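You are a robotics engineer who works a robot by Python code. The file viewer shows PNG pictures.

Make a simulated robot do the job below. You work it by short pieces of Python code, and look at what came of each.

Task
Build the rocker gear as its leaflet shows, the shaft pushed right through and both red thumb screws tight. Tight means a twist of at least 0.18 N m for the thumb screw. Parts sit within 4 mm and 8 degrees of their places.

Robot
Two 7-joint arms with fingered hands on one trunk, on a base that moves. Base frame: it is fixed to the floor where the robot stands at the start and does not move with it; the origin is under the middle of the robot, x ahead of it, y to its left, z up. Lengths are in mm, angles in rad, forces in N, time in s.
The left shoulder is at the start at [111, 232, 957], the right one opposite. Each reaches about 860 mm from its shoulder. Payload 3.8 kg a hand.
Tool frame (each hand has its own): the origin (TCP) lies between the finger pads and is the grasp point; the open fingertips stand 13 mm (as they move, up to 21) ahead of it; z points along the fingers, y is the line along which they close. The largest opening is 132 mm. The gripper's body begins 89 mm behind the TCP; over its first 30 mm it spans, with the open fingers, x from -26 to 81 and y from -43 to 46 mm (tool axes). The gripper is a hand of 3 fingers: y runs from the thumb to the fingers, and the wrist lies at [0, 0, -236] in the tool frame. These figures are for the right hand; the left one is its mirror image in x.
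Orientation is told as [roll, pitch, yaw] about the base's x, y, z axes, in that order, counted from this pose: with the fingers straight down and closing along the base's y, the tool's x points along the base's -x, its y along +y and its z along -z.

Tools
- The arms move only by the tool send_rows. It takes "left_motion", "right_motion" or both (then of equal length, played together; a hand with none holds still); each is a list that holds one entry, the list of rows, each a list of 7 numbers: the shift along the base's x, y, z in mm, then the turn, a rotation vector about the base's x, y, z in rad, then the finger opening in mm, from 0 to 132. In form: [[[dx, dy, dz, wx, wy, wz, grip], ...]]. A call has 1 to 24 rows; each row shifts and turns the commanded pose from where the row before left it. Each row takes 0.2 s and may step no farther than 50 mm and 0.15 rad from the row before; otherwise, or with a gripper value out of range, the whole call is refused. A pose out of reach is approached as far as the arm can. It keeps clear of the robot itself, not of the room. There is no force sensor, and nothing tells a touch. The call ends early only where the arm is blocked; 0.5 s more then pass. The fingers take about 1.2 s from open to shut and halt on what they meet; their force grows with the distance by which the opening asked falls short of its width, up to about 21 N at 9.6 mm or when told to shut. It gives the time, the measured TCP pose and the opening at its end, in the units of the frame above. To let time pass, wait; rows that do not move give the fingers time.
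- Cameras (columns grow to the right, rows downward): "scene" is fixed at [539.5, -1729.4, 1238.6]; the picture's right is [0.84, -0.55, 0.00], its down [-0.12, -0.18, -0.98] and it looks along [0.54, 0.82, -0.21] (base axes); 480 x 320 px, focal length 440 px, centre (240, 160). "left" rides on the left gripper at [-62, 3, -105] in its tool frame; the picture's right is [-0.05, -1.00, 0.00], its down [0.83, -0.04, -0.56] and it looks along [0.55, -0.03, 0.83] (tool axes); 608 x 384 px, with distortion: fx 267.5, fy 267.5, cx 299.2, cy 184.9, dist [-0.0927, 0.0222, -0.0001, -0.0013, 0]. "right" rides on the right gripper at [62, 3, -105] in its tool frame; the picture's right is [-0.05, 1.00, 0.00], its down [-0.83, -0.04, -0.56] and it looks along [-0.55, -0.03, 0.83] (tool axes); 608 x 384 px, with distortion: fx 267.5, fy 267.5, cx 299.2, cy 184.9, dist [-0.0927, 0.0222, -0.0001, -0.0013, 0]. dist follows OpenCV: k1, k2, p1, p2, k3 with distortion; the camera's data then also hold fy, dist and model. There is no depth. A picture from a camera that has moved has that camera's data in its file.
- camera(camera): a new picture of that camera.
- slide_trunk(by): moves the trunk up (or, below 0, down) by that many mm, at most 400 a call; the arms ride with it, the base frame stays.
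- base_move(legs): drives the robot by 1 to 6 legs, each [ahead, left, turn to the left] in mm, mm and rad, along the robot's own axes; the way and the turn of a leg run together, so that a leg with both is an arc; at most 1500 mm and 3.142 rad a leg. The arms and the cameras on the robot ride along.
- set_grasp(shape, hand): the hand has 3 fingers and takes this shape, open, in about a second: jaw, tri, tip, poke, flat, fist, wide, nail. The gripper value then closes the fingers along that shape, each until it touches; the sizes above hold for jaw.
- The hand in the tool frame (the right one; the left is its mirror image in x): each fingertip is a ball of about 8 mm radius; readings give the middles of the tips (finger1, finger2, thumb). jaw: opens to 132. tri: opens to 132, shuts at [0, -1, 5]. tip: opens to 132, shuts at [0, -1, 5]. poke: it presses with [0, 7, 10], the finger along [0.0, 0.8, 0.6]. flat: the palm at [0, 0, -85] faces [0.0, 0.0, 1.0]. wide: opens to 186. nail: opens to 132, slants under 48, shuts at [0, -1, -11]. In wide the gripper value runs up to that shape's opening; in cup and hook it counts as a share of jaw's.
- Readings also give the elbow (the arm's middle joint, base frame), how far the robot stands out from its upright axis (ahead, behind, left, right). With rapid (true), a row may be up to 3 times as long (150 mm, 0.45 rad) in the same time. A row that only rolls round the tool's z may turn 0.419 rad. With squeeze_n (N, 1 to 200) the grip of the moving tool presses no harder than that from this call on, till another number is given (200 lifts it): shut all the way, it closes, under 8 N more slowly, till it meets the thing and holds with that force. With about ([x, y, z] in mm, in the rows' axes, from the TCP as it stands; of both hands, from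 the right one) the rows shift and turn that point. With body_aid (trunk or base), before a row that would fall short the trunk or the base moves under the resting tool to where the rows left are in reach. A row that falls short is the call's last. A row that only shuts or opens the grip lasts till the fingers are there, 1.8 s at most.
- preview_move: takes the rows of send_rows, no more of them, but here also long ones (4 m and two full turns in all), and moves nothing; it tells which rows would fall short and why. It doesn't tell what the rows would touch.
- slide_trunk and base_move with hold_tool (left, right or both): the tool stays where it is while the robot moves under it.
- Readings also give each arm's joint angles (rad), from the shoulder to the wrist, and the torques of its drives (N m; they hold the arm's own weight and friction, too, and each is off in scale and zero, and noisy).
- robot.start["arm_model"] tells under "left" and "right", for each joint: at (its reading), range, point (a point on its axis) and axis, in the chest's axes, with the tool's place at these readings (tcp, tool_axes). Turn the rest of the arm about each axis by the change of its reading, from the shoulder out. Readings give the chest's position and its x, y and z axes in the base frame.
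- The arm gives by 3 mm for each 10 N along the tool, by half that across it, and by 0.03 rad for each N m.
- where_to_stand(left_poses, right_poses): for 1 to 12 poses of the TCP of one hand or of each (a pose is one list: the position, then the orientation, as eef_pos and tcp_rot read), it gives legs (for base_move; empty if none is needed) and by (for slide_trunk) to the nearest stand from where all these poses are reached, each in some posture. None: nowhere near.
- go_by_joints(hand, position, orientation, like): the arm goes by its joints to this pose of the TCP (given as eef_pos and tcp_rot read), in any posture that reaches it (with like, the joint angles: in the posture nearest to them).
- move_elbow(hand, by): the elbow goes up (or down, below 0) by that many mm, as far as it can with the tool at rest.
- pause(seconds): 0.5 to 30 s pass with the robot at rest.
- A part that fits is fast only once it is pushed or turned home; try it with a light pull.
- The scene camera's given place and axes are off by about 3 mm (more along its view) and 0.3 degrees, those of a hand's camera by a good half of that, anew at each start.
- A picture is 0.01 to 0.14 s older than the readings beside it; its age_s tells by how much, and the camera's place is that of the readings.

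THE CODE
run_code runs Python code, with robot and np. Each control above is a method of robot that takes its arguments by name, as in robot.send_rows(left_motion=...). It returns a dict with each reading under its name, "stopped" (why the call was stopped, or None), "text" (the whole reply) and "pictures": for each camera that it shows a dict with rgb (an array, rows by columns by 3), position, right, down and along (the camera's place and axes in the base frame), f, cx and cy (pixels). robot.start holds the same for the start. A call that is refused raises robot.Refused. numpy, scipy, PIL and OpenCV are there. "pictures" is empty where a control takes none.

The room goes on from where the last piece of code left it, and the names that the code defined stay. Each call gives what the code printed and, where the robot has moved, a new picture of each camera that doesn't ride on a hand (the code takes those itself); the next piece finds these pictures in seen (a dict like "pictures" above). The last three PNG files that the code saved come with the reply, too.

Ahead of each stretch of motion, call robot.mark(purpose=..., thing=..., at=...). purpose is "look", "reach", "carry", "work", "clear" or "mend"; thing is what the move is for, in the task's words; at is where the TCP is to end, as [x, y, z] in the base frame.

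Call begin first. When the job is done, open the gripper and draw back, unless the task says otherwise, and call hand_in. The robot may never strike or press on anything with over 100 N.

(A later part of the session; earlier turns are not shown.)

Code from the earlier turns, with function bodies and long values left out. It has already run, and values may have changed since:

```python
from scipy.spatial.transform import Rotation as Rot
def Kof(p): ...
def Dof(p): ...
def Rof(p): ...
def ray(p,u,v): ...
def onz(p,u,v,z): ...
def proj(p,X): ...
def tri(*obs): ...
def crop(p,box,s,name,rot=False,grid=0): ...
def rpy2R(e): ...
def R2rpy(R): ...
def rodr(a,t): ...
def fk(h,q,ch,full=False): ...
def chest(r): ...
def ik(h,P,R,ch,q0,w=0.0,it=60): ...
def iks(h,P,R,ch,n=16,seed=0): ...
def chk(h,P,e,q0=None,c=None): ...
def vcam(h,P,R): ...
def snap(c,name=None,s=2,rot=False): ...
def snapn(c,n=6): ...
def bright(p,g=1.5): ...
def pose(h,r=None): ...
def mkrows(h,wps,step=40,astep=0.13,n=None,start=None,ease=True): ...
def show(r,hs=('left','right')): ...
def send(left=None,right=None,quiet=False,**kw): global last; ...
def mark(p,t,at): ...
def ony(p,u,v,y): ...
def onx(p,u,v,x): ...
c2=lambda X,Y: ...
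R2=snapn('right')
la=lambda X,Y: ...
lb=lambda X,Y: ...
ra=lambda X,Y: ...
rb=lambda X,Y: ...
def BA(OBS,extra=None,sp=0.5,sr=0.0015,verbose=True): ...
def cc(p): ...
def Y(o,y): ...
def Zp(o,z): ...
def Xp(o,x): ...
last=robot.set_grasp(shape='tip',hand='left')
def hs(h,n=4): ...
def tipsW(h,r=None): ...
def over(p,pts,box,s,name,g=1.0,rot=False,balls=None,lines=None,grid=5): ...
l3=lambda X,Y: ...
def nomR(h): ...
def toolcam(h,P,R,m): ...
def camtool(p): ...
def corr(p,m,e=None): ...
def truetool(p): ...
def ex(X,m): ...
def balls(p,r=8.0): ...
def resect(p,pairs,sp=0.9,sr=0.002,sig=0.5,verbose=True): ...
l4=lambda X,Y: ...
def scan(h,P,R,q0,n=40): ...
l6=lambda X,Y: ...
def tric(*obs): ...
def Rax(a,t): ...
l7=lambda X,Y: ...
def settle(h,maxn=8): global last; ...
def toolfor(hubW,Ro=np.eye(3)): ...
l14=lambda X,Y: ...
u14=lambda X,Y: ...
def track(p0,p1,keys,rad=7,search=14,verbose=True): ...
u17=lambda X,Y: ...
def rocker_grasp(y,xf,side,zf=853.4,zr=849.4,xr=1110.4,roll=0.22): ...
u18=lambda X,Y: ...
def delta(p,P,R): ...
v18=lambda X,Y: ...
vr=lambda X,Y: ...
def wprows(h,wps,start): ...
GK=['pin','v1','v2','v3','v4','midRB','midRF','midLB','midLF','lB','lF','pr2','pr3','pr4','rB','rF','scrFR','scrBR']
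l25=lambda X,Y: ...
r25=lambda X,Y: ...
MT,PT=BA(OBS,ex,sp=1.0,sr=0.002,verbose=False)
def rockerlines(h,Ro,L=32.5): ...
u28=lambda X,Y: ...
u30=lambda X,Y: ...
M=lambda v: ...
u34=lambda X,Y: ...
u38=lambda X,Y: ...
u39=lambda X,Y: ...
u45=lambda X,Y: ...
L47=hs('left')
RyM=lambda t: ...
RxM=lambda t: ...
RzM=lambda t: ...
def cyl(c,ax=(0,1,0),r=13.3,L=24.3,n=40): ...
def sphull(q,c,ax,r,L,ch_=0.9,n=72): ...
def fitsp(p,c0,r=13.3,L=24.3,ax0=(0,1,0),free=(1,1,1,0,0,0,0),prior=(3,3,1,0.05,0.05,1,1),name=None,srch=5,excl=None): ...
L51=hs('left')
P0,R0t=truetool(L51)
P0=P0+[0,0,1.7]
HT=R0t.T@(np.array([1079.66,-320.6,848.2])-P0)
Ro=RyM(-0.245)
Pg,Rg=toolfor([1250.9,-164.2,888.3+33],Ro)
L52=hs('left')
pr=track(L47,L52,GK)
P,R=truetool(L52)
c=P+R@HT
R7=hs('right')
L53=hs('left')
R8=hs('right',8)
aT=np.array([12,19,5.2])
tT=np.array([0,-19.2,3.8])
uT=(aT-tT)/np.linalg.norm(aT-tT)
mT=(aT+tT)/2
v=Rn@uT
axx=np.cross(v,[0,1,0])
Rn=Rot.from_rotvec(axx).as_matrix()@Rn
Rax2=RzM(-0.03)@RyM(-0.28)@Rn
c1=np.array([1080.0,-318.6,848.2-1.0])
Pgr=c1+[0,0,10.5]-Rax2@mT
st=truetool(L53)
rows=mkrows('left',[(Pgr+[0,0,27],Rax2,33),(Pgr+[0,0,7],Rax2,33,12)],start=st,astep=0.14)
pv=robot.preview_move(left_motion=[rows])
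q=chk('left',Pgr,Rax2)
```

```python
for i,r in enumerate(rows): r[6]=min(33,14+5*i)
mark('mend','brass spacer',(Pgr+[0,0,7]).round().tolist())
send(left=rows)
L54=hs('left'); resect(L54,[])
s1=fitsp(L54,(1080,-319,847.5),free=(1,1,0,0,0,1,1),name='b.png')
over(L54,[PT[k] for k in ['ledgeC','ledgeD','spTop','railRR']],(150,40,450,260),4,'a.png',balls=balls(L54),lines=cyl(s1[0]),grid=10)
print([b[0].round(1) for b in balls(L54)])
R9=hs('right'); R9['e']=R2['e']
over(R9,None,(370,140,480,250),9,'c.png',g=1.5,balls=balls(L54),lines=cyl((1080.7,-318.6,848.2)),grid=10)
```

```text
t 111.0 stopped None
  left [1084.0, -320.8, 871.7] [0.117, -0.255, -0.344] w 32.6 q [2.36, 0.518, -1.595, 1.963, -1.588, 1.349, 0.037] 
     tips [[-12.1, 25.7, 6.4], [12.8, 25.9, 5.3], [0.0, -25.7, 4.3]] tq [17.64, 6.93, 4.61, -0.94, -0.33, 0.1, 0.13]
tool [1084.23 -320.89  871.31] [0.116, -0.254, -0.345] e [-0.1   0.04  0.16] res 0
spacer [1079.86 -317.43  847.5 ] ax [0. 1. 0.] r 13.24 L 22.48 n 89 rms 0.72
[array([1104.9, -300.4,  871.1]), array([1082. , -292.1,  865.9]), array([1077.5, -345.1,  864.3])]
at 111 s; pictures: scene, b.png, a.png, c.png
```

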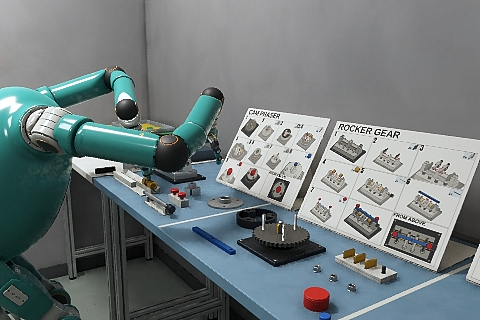

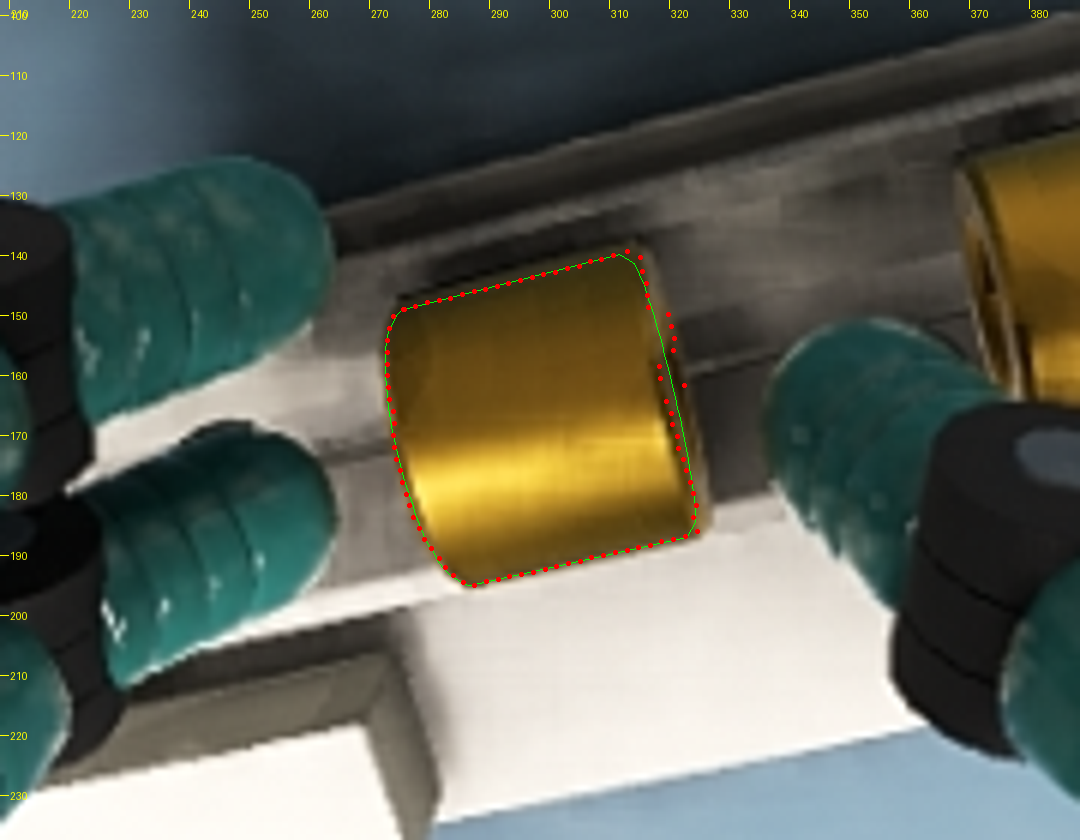

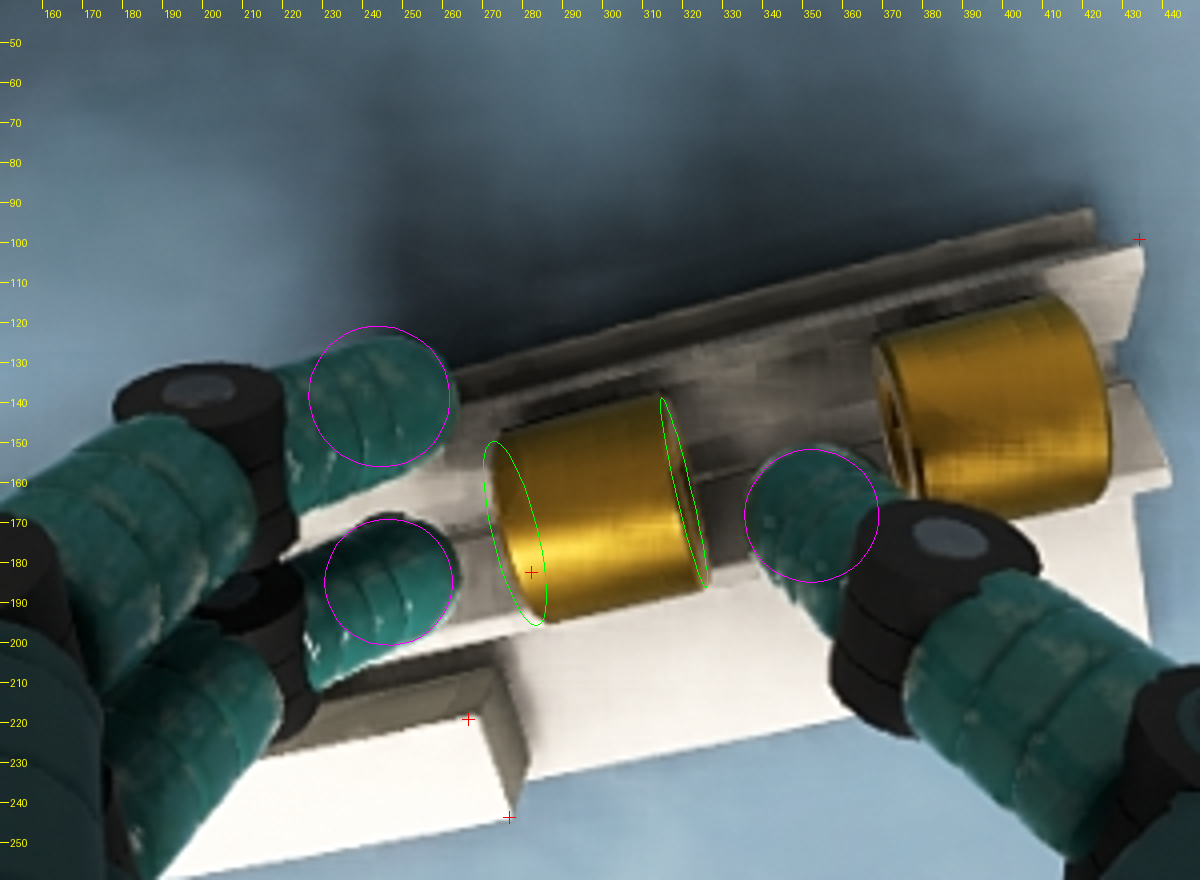

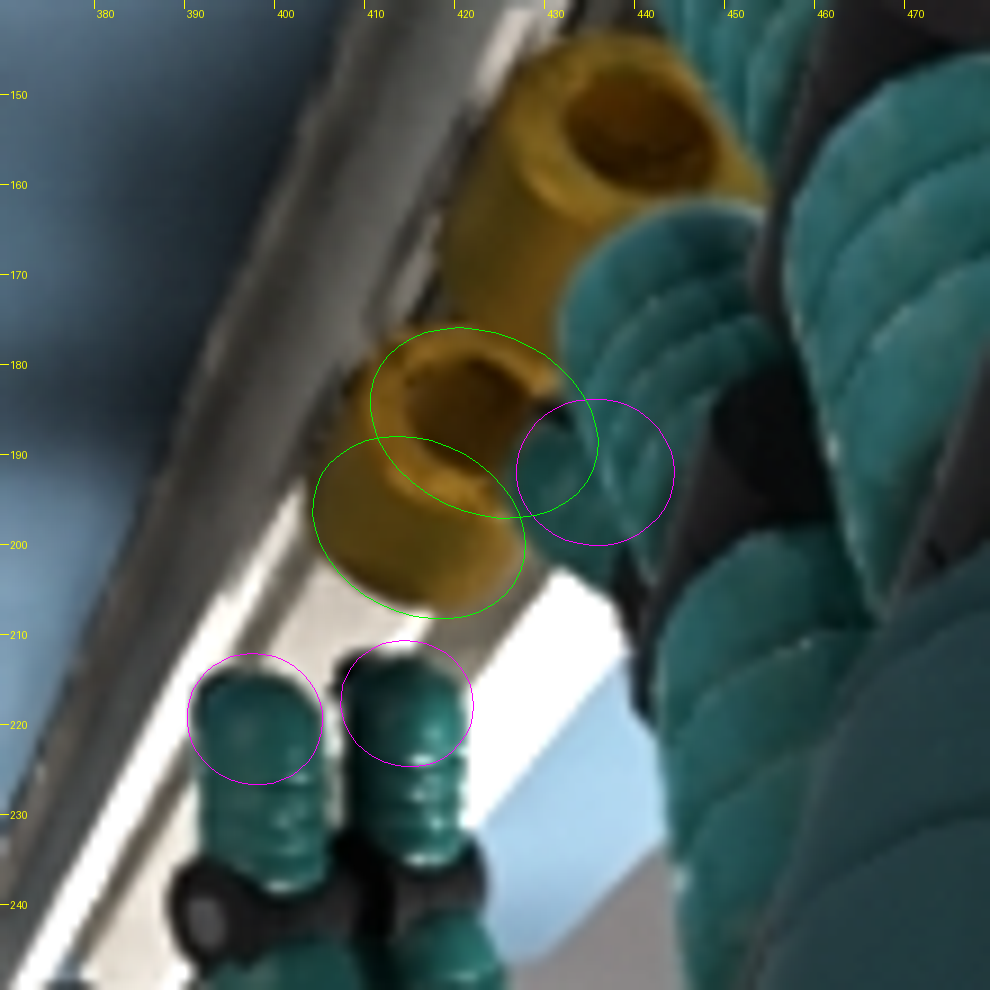

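```python
mark('mend','brass spacer',[1084,-320,864])
send(left=[[0.1,0.4,-5,0,0,0,30],[0,0,-2.3,0,0,0,28]],quiet=True)
L55=hs('left'); resect(L55,[]); s0=fitsp(L55,(1079.9,-318.2,847.5),L=23.6,free=(1,1,0,0,0,0,0)); bb=balls(L55); mid=(bb[1][0]+bb[2][0])/2; print('mid-rel',mid-s0[0])
if abs(mid[0]-s0[0][0])<1.6 and abs(mid[2]-857.8)<1.6:
    send(left=[[0,0,0,0,0,0,0]],squeeze_n=5); settle('left')
L56=hs('left'); resect(L56,[])
s1=fitsp(L56,(1079.9,-318.2,847.5),L=23.6,free=(1,1,0,1,0,0,0),name='b.png')
over(L56,None,(200,80,400,240),6,'a.png',balls=balls(L56),lines=cyl(s1[0],s1[1],L=23.6),grid=10)
print([b[0].round(1) for b in balls(L56)])
R10=hs('right'); R10['e']=R2['e']
over(R10,None,(370,140,480,250),9,'c.png',g=1.5,balls=balls(L56),lines=cyl((1080.7,-318.6,848.2)),grid=10)
```

```text
tool [1085.85 -320.58  863.96] [0.119, -0.253, -0.346] e [-0.56 -0.01  0.18] res 0
spacer [1081.15 -317.47  847.5 ] ax [0. 1. 0.] r 13.30 L 23.60 n 90 rms 0.62
mid-rel [ 0.4  -1.57 10.18]
t 112.8 stopped None
  left [1084.5, -320.6, 864.4] [0.117, -0.254, -0.347] w 15.2 q [2.347, 0.511, -1.606, 1.963, -1.606, 1.34, 0.044] 
     tips [[-11.5, 8.1, 5.1], [11.9, 19.9, 5.2], [-0.3, -17.7, 3.7]] tq [18.06, 6.44, 4.97, -1.27, -0.36, 0.1, 0.09]
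    113.3 14.7 [[-11.5, 3.7, 4.2], [12.4, 18.9, 4.8], [0.0, -16.2, 3.9]]
    113.8 14.2 [[-12.3, 3.8, 3.1], [12.4, 18.9, 4.8], [0.0, -16.2, 3.9]]
    114.3 14.2 [[-12.3, 3.8, 3.1], [12.4, 18.9, 4.8], [0.0, -16.2, 3.9]]
tool [1085.87 -320.69  863.95] [0.118, -0.254, -0.346] e [-0.57 -0.01  0.18] res 0
spacer [1081.06 -317.07  847.5 ] ax [-0.01  1.    0.  ] r 13.30 L 23.60 n 39 rms 0.71
[array([1099.1, -321.1,  864.5]), array([1081.7, -298.6,  858.4]), array([1081.9, -335.9,  858.4])]
at 114 s; pictures: scene, b.png, a.png, c.png
```

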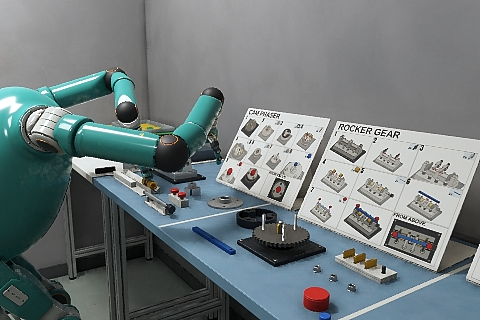

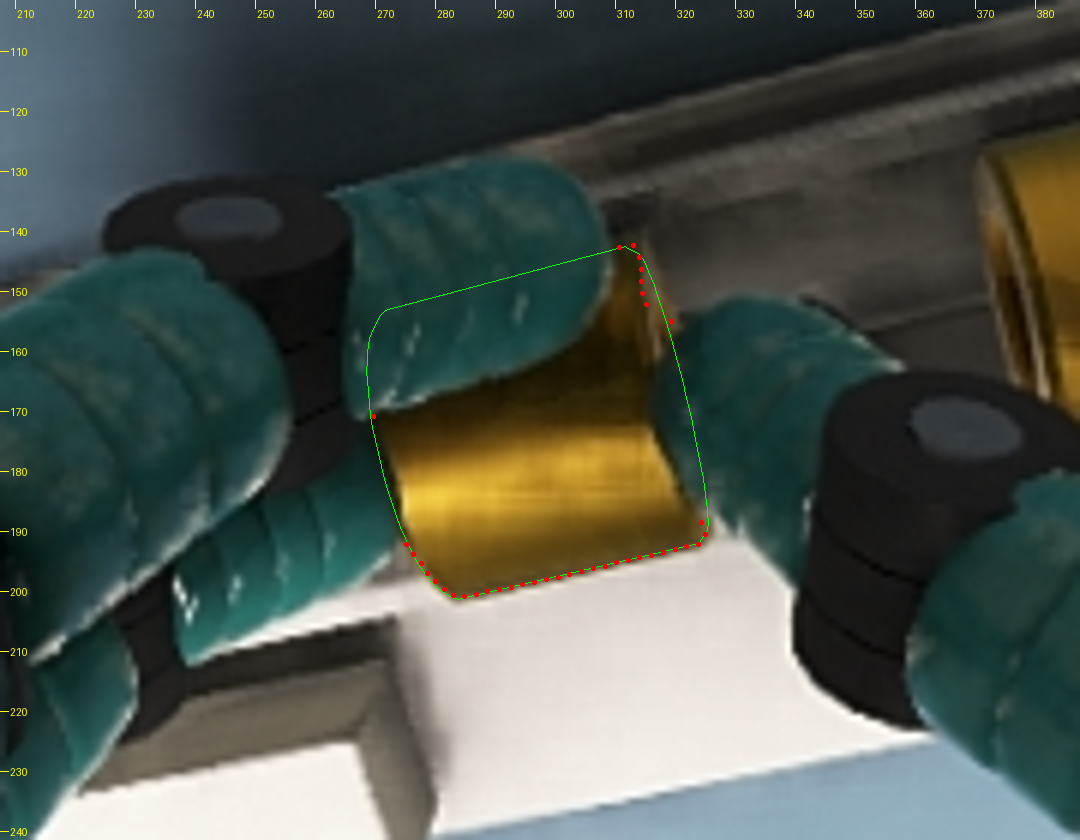

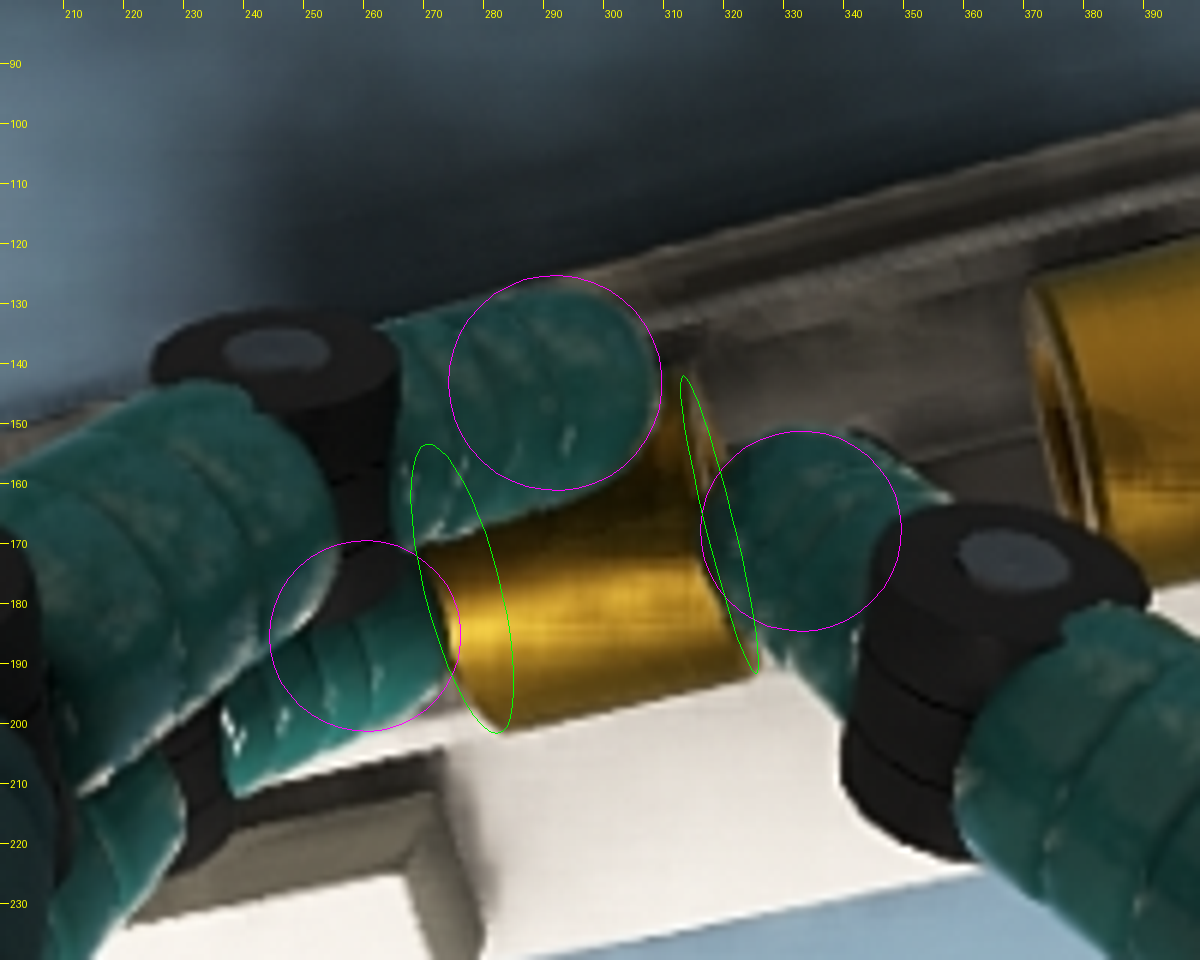

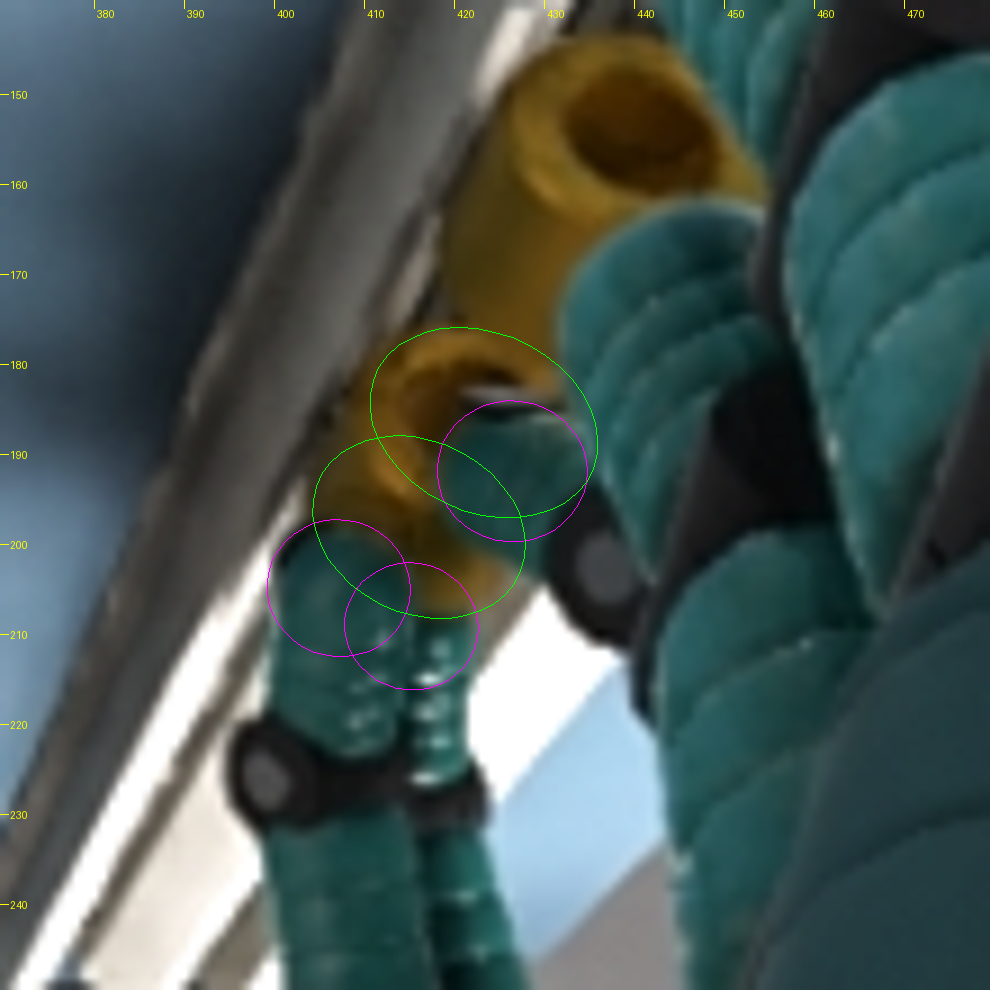

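```python
P0,R0t=truetool(L56)
HT=R0t.T@(np.array([1081.1,-317.3,847.5])-P0); RT=R0t.T.copy(); print('HT',HT)
Pg,Rg=toolfor([1250.9,-164.2,888.3+31]); print(Pg,R2rpy(Rg))
mark('carry','brass spacer',Pg.round().tolist())
send(left=[[0,0,4,0,0,0,0],[0,0,8,0,0,0,0],[0,0,8,0,0,0,0]],quiet=True); print(last['left_width'],last['left_fingertips'])
L57=hs('left',2); resect(L57,[]); P,R=truetool(L57); sx=fitsp(L57,P+R@HT,L=23.6,free=(1,1,0,1,0,0,0)); print(sx[0]-(P+R@HT))
ft=np.array(last['left_fingertips'])
if ft[1,1]-ft[2,1]>33.5 and np.linalg.norm(sx[0]-(P+R@HT))<2.5:
    rows=mkrows('left',[((1105,-296,918),None,0,28),((1200,-188,942),Rg,0),((1236,-168,942),Rg,0,22),(Pg,Rg,0,12)],start=(P,R),step=35)
    send(left=rows)
L58=hs('left'); resect(L58,[])
P,R=truetool(L58); c=P+R@HT; print('pred',c)
over(L58,[PT[k] for k in GK+['holeL','nutSL']],(150,30,470,280),3.8,'a.png',balls=balls(L58),lines=cyl(c,L=23.6),grid=10)
R11=hs('right'); R11['e']=R2['e']
over(R11,None,(220,220,350,340),8,'b.png',g=1.5,balls=balls(L58),lines=cyl(c,L=23.6),grid=10)
```

```text
HT [ 9.59 -0.16 14.6 ]
[1255.67 -167.59  935.75] [ 0.12 -0.25 -0.35]
14.2 [[-12.3, 3.8, 3.1], [12.4, 18.9, 4.8], [0.0, -16.2, 3.9]]
tool [1085.08 -320.29  884.  ] [0.117, -0.255, -0.346] e [-0.24 -0.83  0.08] res 0
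spacer [1080.83 -316.95  867.54] ax [-0.01  1.    0.  ] r 13.30 L 23.60 n 37 rms 0.70
[ 0.52 -0.02  0.  ]
t 118.0 stopped None
  left [1254.7, -167.2, 938.0] [0.124, -0.253, -0.348] w 14.2 q [2.283, 0.942, -1.581, 1.698, -1.517, 1.368, -0.672] 
     tips [[-12.3, 3.8, 3.1], [12.4, 18.9, 4.8], [0.0, -16.2, 3.9]] tq [20.32, 5.3, 4.84, -1.08, -0.44, -0.12, 0.15]
tool [1255.54 -166.34  936.3 ] [0.123, -0.254, -0.349] e [-0.35 -0.36  0.7 ] res 0
pred [1250.8  -162.88  919.85]
at 118 s; pictures: scene, a.png, b.png
```

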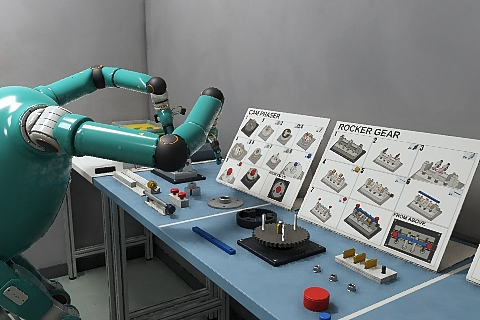

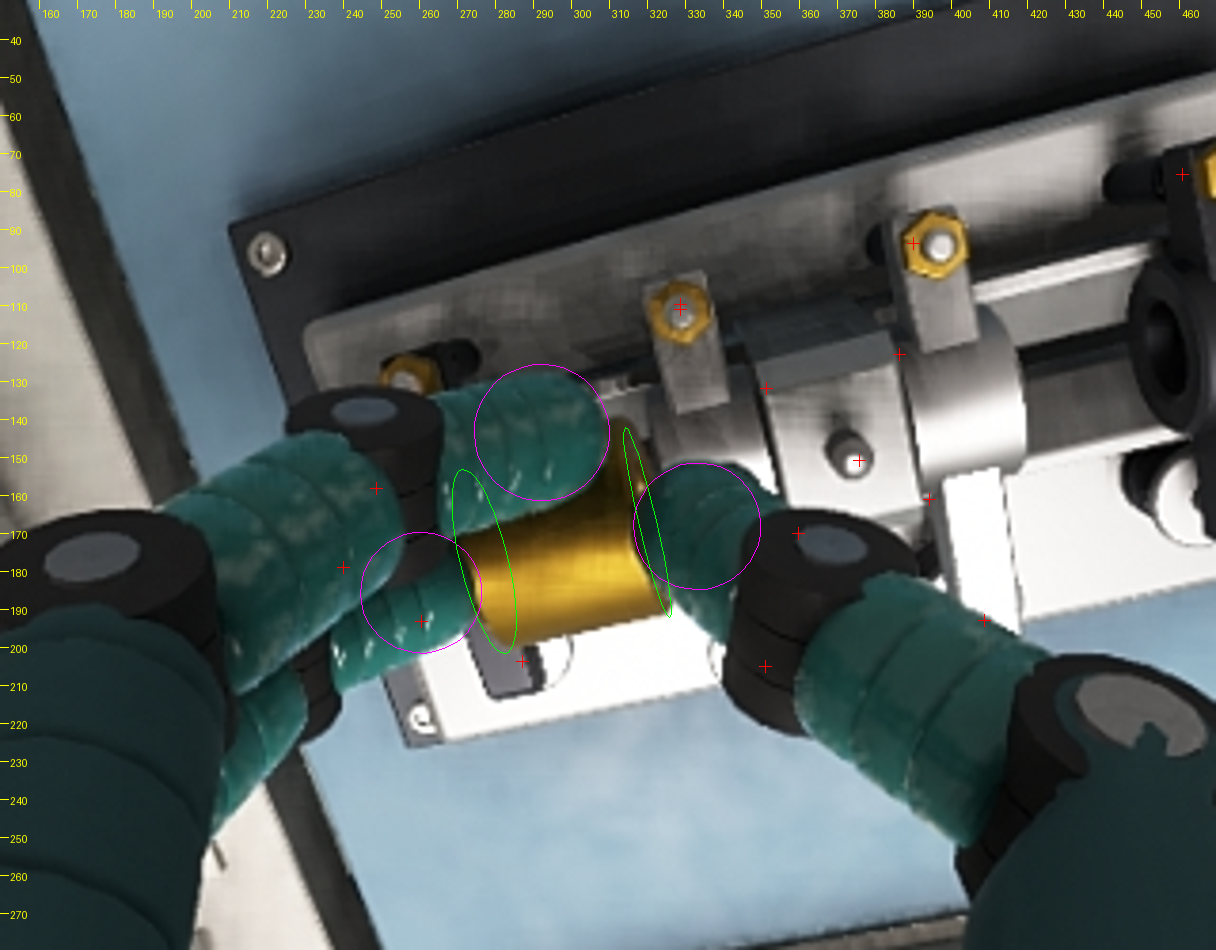

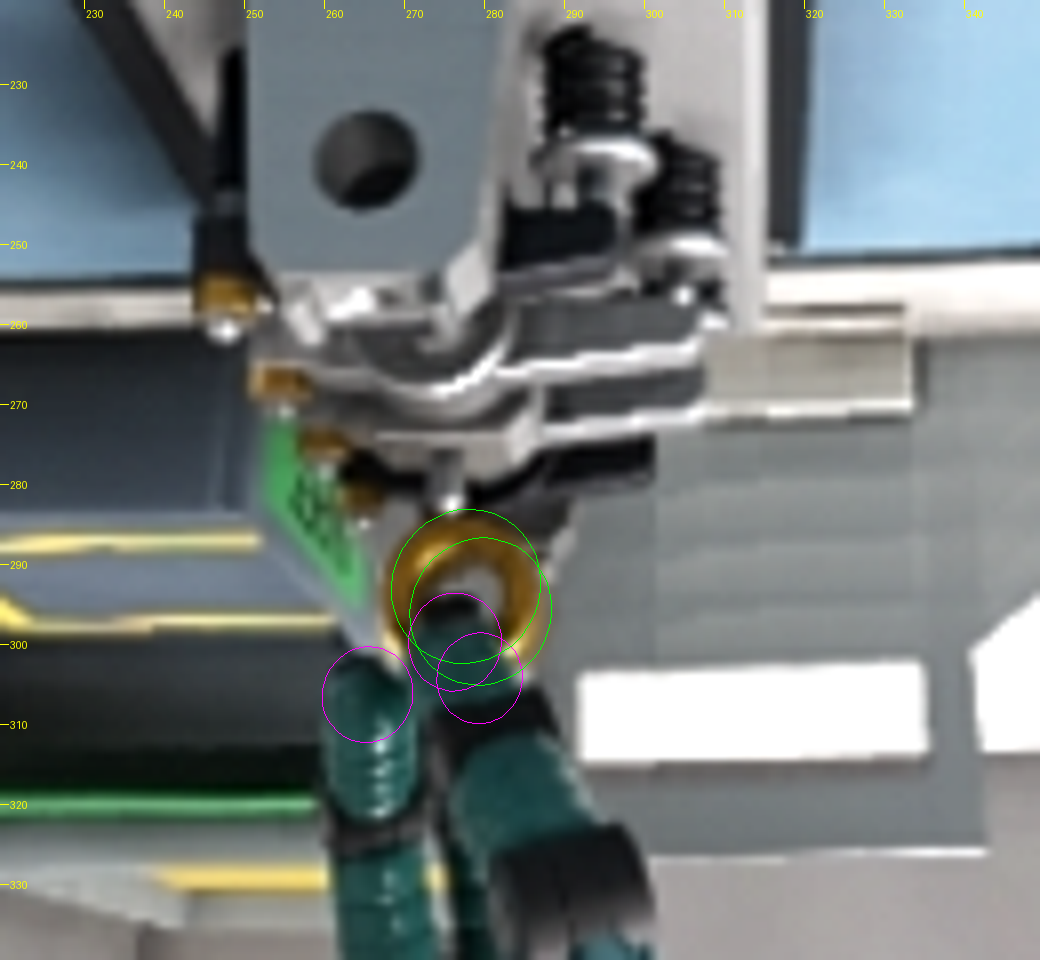

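```python
over(L58,[PT[k] for k in GK+['holeL','nutSL','scrBL']],(300,75,430,185),9,'a.png',grid=10)
over(L58,[PT[k] for k in GK+['holeL','nutSL','scrBL']],(205,80,340,230),7,'b.png',grid=10)
sx=fitsp(L58,c,L=23.6,free=(1,1,0,1,0,0,0),name='c.png')
```

```text
spacer [1251.64 -163.18  919.85] ax [0. 1. 0.] r 13.30 L 23.60 n 39 rms 0.59
at 118 s; pictures: a.png, b.png, c.png
```

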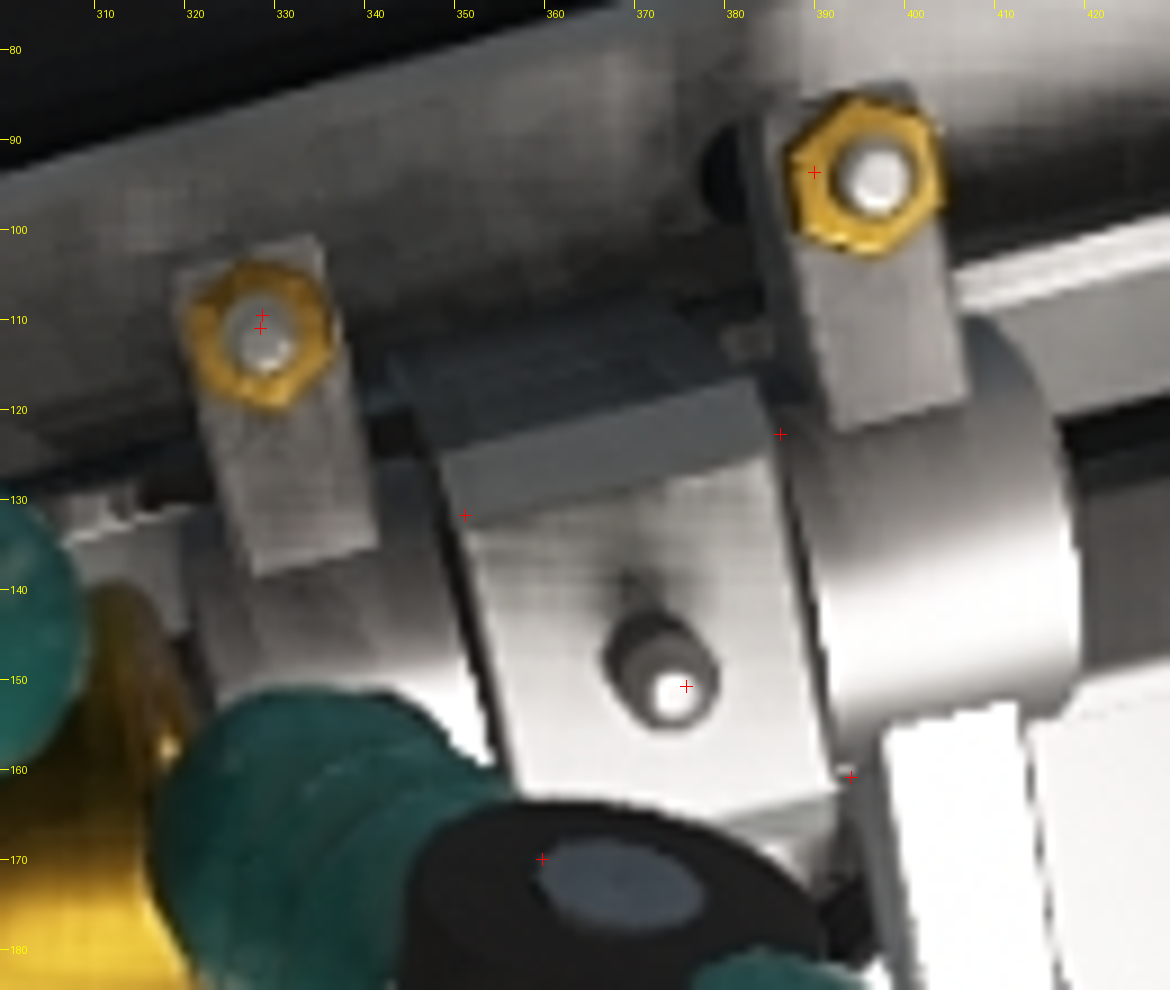

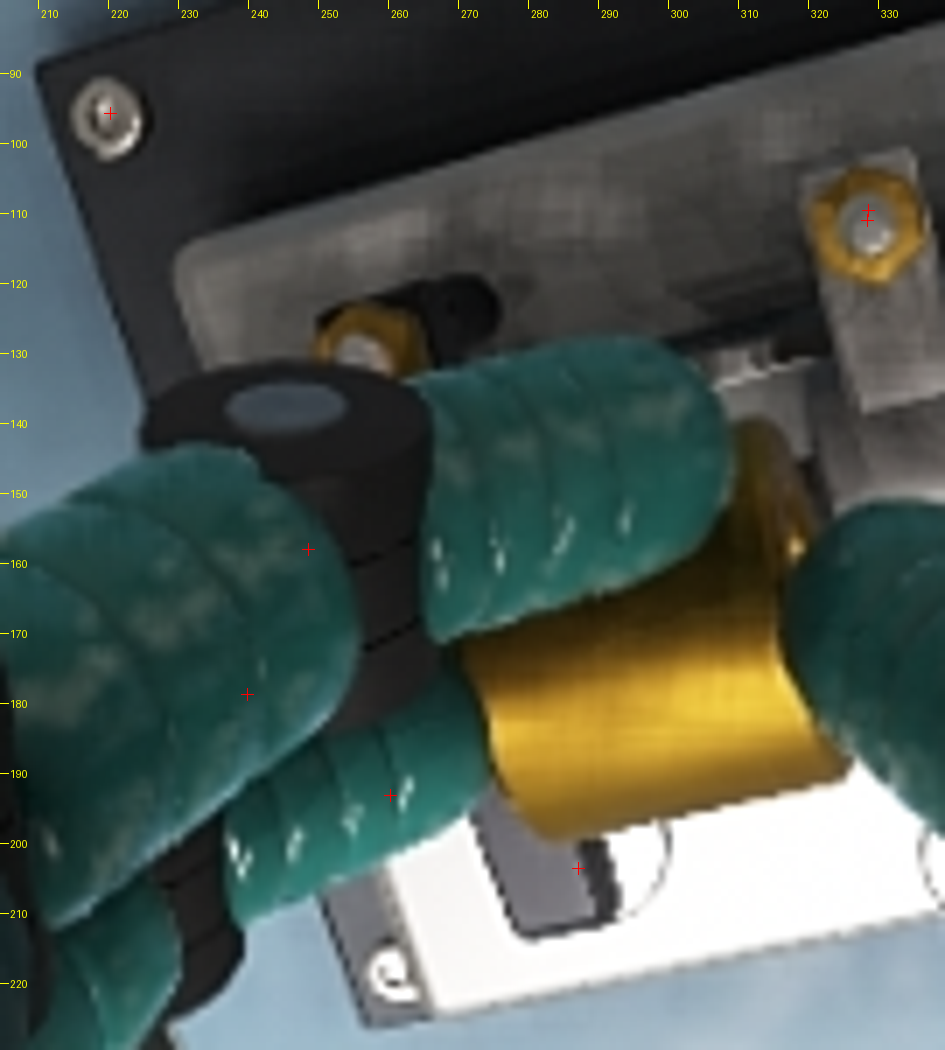

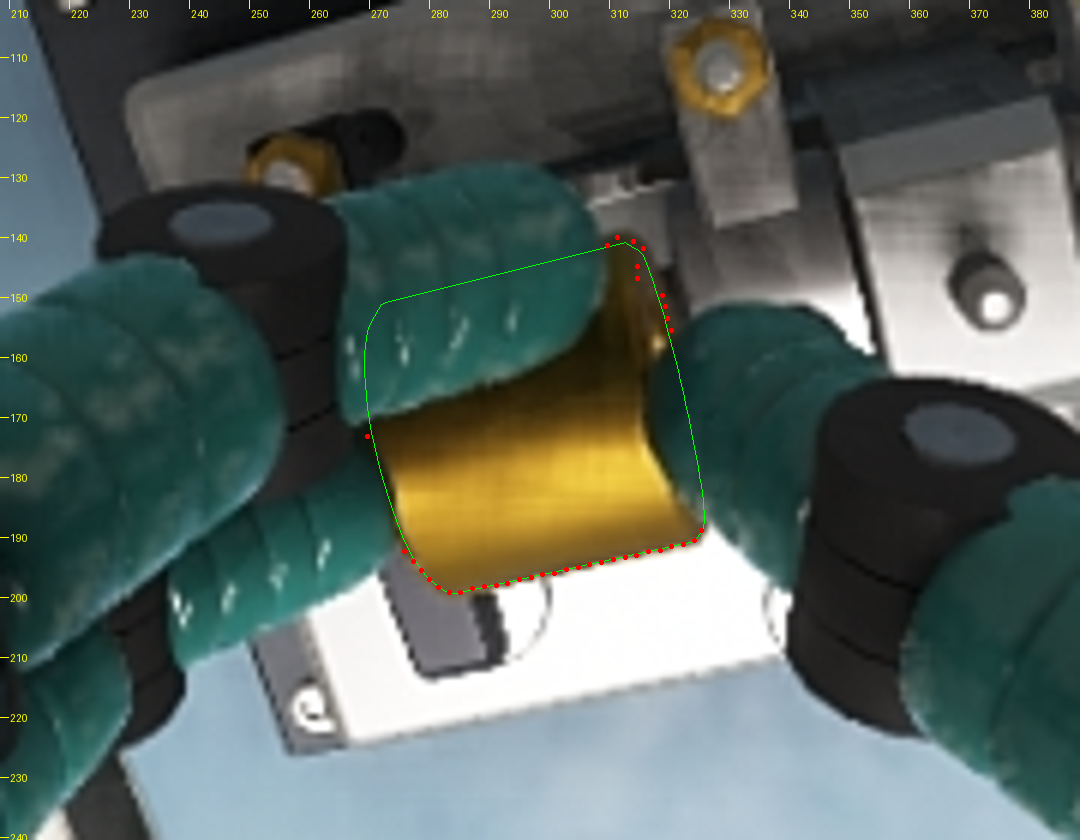

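```python
PT['midLB']=np.array([1262.0,-195.0,903.6]); PT['midRB']=np.array([1262.0,-214.9,903.6]); PT['midRF']=np.array([1239.8,-214.9,903.6]); PT['midLF']=np.array([1239.8,-195.0,903.6])
prs=[(PT['pin'],(374.9,151.9)),(PT['midLB'],(351.6,133.9)),(PT['midRB'],(385.7,125.7)),(PT['midRF'],(393.1,162.6)),(PT['nutSL'],(329.2,112.6)),(PT['scrBL'],(220.1,96.9))]
P,R=resect(L58,prs); print(np.round(proj(cc(L58),np.array([a for a,b in prs]))-[b for a,b in prs],1))
c=P+R@HT; print('pred',c)
sx=fitsp(L58,c,L=23.6,free=(1,1,0,1,0,0,0))
print('nut dark',Zp((L58,256.3,131.3),901.4),'nut SL',Zp((L58,329.2,112.6),901.4),'nut SR',Zp((L58,397.0,94.5),901.4))
# silver hub faces at the top line
print('silver L face',Zp((L58,300+213/9,75+690/9),901.4),Zp((L58,300+468/9,75+670/9),901.4),'silver R',Zp((L58,300+826/9,75+660/9),901.4),Zp((L58,300+1078/9,75+580/9),901.4))
print('side view',Y((R11,277.3,292.9),-175))
```

```text
tool [1256.07 -166.87  936.92] [0.122, -0.254, -0.348] e [ 0.18 -0.89  1.32] res 1.0017689139299364
[[ 0.3  0.3]
 [-0.5 -0.1]
 [ 0.8 -0.7]
 [ 0.2  0.4]
 [-1.   0. ]
 [ 0.5  0.1]]
pred [1251.32 -163.43  920.47]
spacer [1252.15 -163.64  920.47] ax [-0.  1.  0.] r 13.30 L 23.60 n 39 rms 0.58
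nut dark [1276.86 -142.27  901.4 ] nut SL [1276.22 -185.89  901.4 ] nut SR [1276.44 -223.77  901.4 ]
silver L face [1255.37 -177.51  901.4 ] [1252.68 -193.71  901.4 ] silver R [1247.87 -215.88  901.4 ] [1249.17 -232.05  901.4 ]
side view [1252.11 -175.    919.54]
at 118 s; pictures: none, as the robot has not moved
```

```python
mark('carry','brass spacer',[1255,-167,917])
send(left=[[-1.0,-0.5,-4,0,0,0,0],[-0.2,0,-6,0,0,0,0],[0,0,-6,0,0,0,0],[0,0,-3.3,0,0,0,0]])
L59=hs('left'); resect(L59,[]); K2=['pin','midLB','midRB','midRF','nutSL','scrBL','nutSR','nutDL']
PT['nutSR']=np.array([1276.4,-223.8,901.4]); PT['nutDL']=np.array([1276.6,-142.3,901.4]); PT['nutSL']=np.array([1276.3,-185.8,901.4])
P,R=resect(L59,track(L58,L59,K2)); c=P+R@HT; print('pred',c)
sx=fitsp(L59,c,L=23.6,free=(1,1,0,1,0,0,0))
over(L59,[PT[k] for k in K2],(200,70,430,240),5.2,'a.png',balls=None,lines=cyl(sx[0],L=23.6),grid=10)
R12=hs('right'); R12['e']=R2['e']
over(R12,None,(230,230,330,320),10,'b.png',g=1.5,balls=balls(L59),lines=cyl(sx[0],L=23.6),grid=10)
```

```text
t 119.1 stopped None
  left [1254.0, -168.0, 917.1] [0.126, -0.253, -0.348] w 14.2 q [2.25, 0.935, -1.595, 1.719, -1.555, 1.339, -0.644] 
     tips [[-12.3, 3.8, 3.1], [12.4, 18.9, 4.8], [0.0, -16.2, 3.9]] tq [20.62, 4.32, 4.75, -1.38, -0.41, -0.16, 0.11]
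tool [1254.09 -167.04  916.02] [0.124, -0.255, -0.348] e [-0.04 -0.39  0.45] res 0
tracked [('pin', [-0.4, 1.1]), ('midRB', [-0.7, 0.8]), ('midRF', [-1.0, 0.7]), ('scrBL', [-0.6, 0.7]), ('nutSR', [-0.6, 1.0])]
tool [1254.43 -167.45  915.91] [0.123, -0.255, -0.348] e [ 0.3  -0.8   0.34] res 0.33499674565530313
pred [1249.71 -164.    899.45]
spacer [1249.94 -163.32  899.45] ax [-0.  1.  0.] r 13.30 L 23.60 n 38 rms 0.85
at 119 s; pictures: scene, a.png, b.png
```

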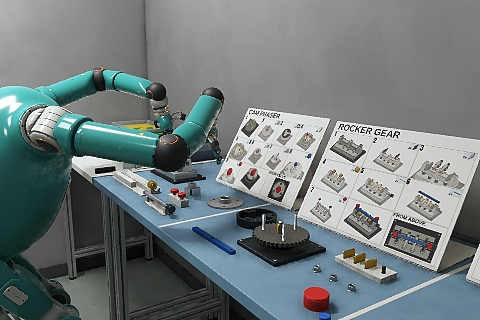

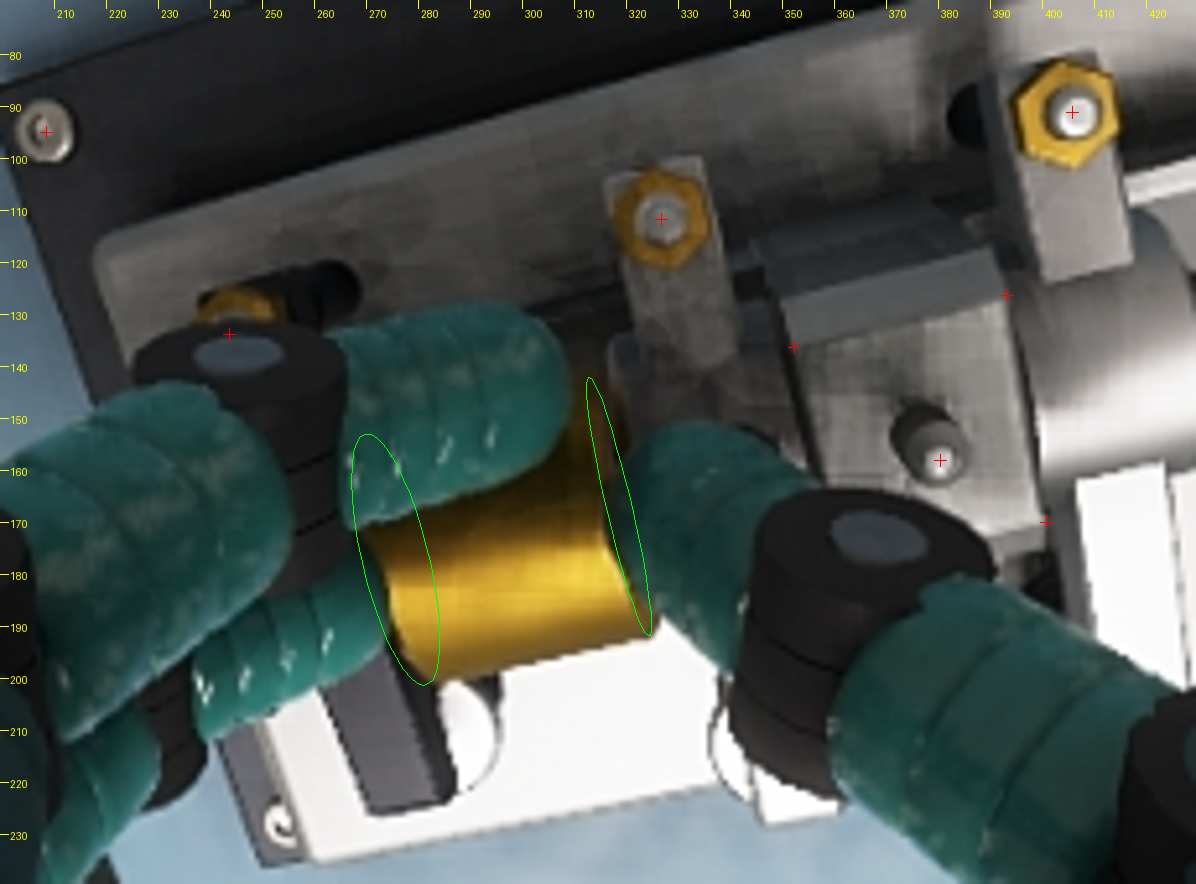

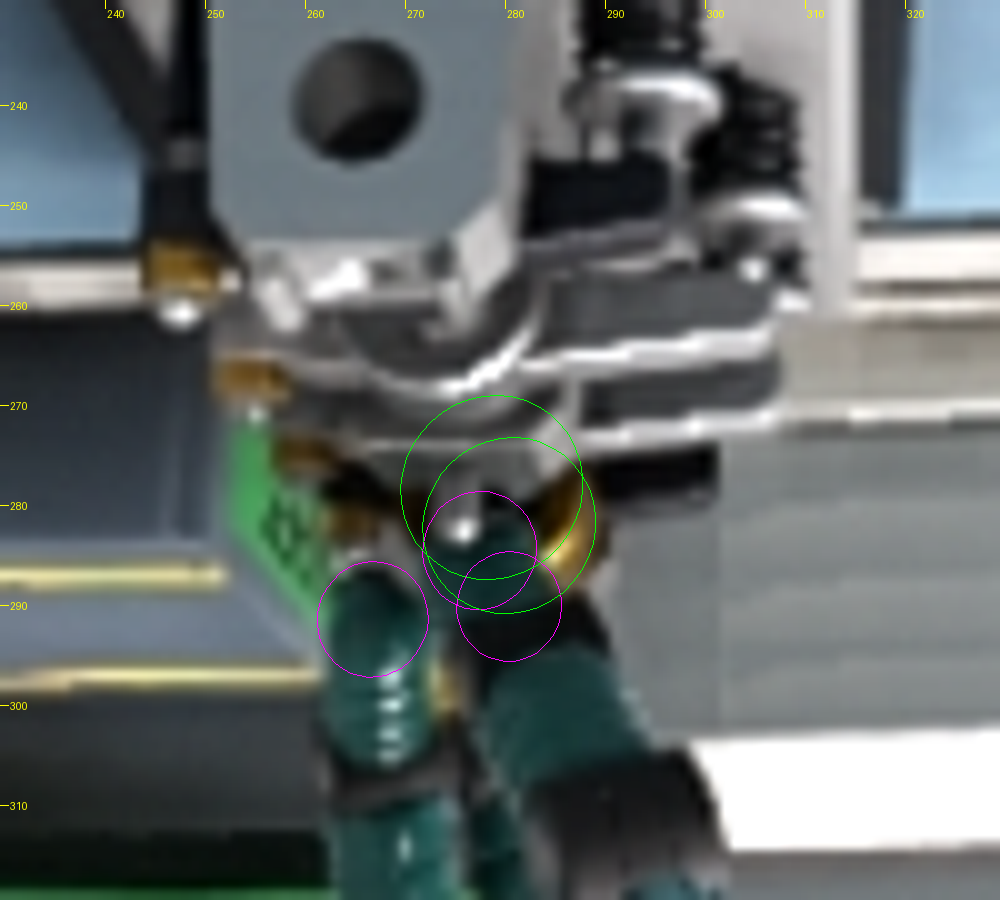

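```python
mark('clear','brass spacer',[1254,-170,945])
send(left=[[0.4,0,0.8,0,0,0,26],[0,0,0,0,0,0,26]],quiet=True); print(last['left_width'],last['left_fingertips'])
send(left=[[0,0,6,0,0,0,28],[-2,-3,14,0,0,0,32],[-6,-8,8,0,0,0,33]])
L60=hs('left'); resect(L60,[])
P,R=resect(L60,track(L58,L60,K2))
sx=fitsp(L60,(1250.9,-164.1,888.3),L=23.6,free=(1,1,0,1,0,0,0))
over(L60,[PT[k] for k in K2],(170,40,470,240),4,'a.png',balls=None,lines=cyl((1250.9,-164.1,888.3),L=23.6),grid=10)
R13=hs('right'); R13['e']=R2['e']
over(R13,None,(230,220,330,320),10,'b.png',g=1.5,grid=10)
```

```text
25.9 [[-11.5, 19.6, 5.2], [11.7, 20.6, 4.6], [-0.4, -22.2, 3.8]]
t 121.6 stopped None
  left [1246.8, -178.2, 944.0] [0.124, -0.255, -0.352] w 32.9 q [2.302, 0.927, -1.581, 1.714, -1.506, 1.375, -0.639] 
     tips [[-12.4, 25.1, 4.8], [11.8, 23.7, 4.7], [-0.8, -26.3, 3.6]] tq [20.17, 4.2, 5.35, -1.83, -0.26, -0.04, 0.01]
tool [1246.94 -178.49  943.88] [0.124, -0.256, -0.351] e [-0.06  0.12  0.05] res 0
tracked [('pin', [2.1, 0.2]), ('midLB', [1.8, 0.5]), ('midRB', [1.9, -0.0]), ('nutSL', [1.8, 0.0]), ('scrBL', [1.4, -0.0]), ('nutSR', [1.9, 0.5])]
tool [1247.32 -177.5   943.97] [0.124, -0.256, -0.35] e [0.32 1.11 0.13] res 0.2876021415354444
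spacer [1251.2  -163.01  888.3 ] ax [0. 1. 0.] r 13.30 L 23.60 n 67 rms 0.86
at 122 s; pictures: scene, a.png, b.png
```

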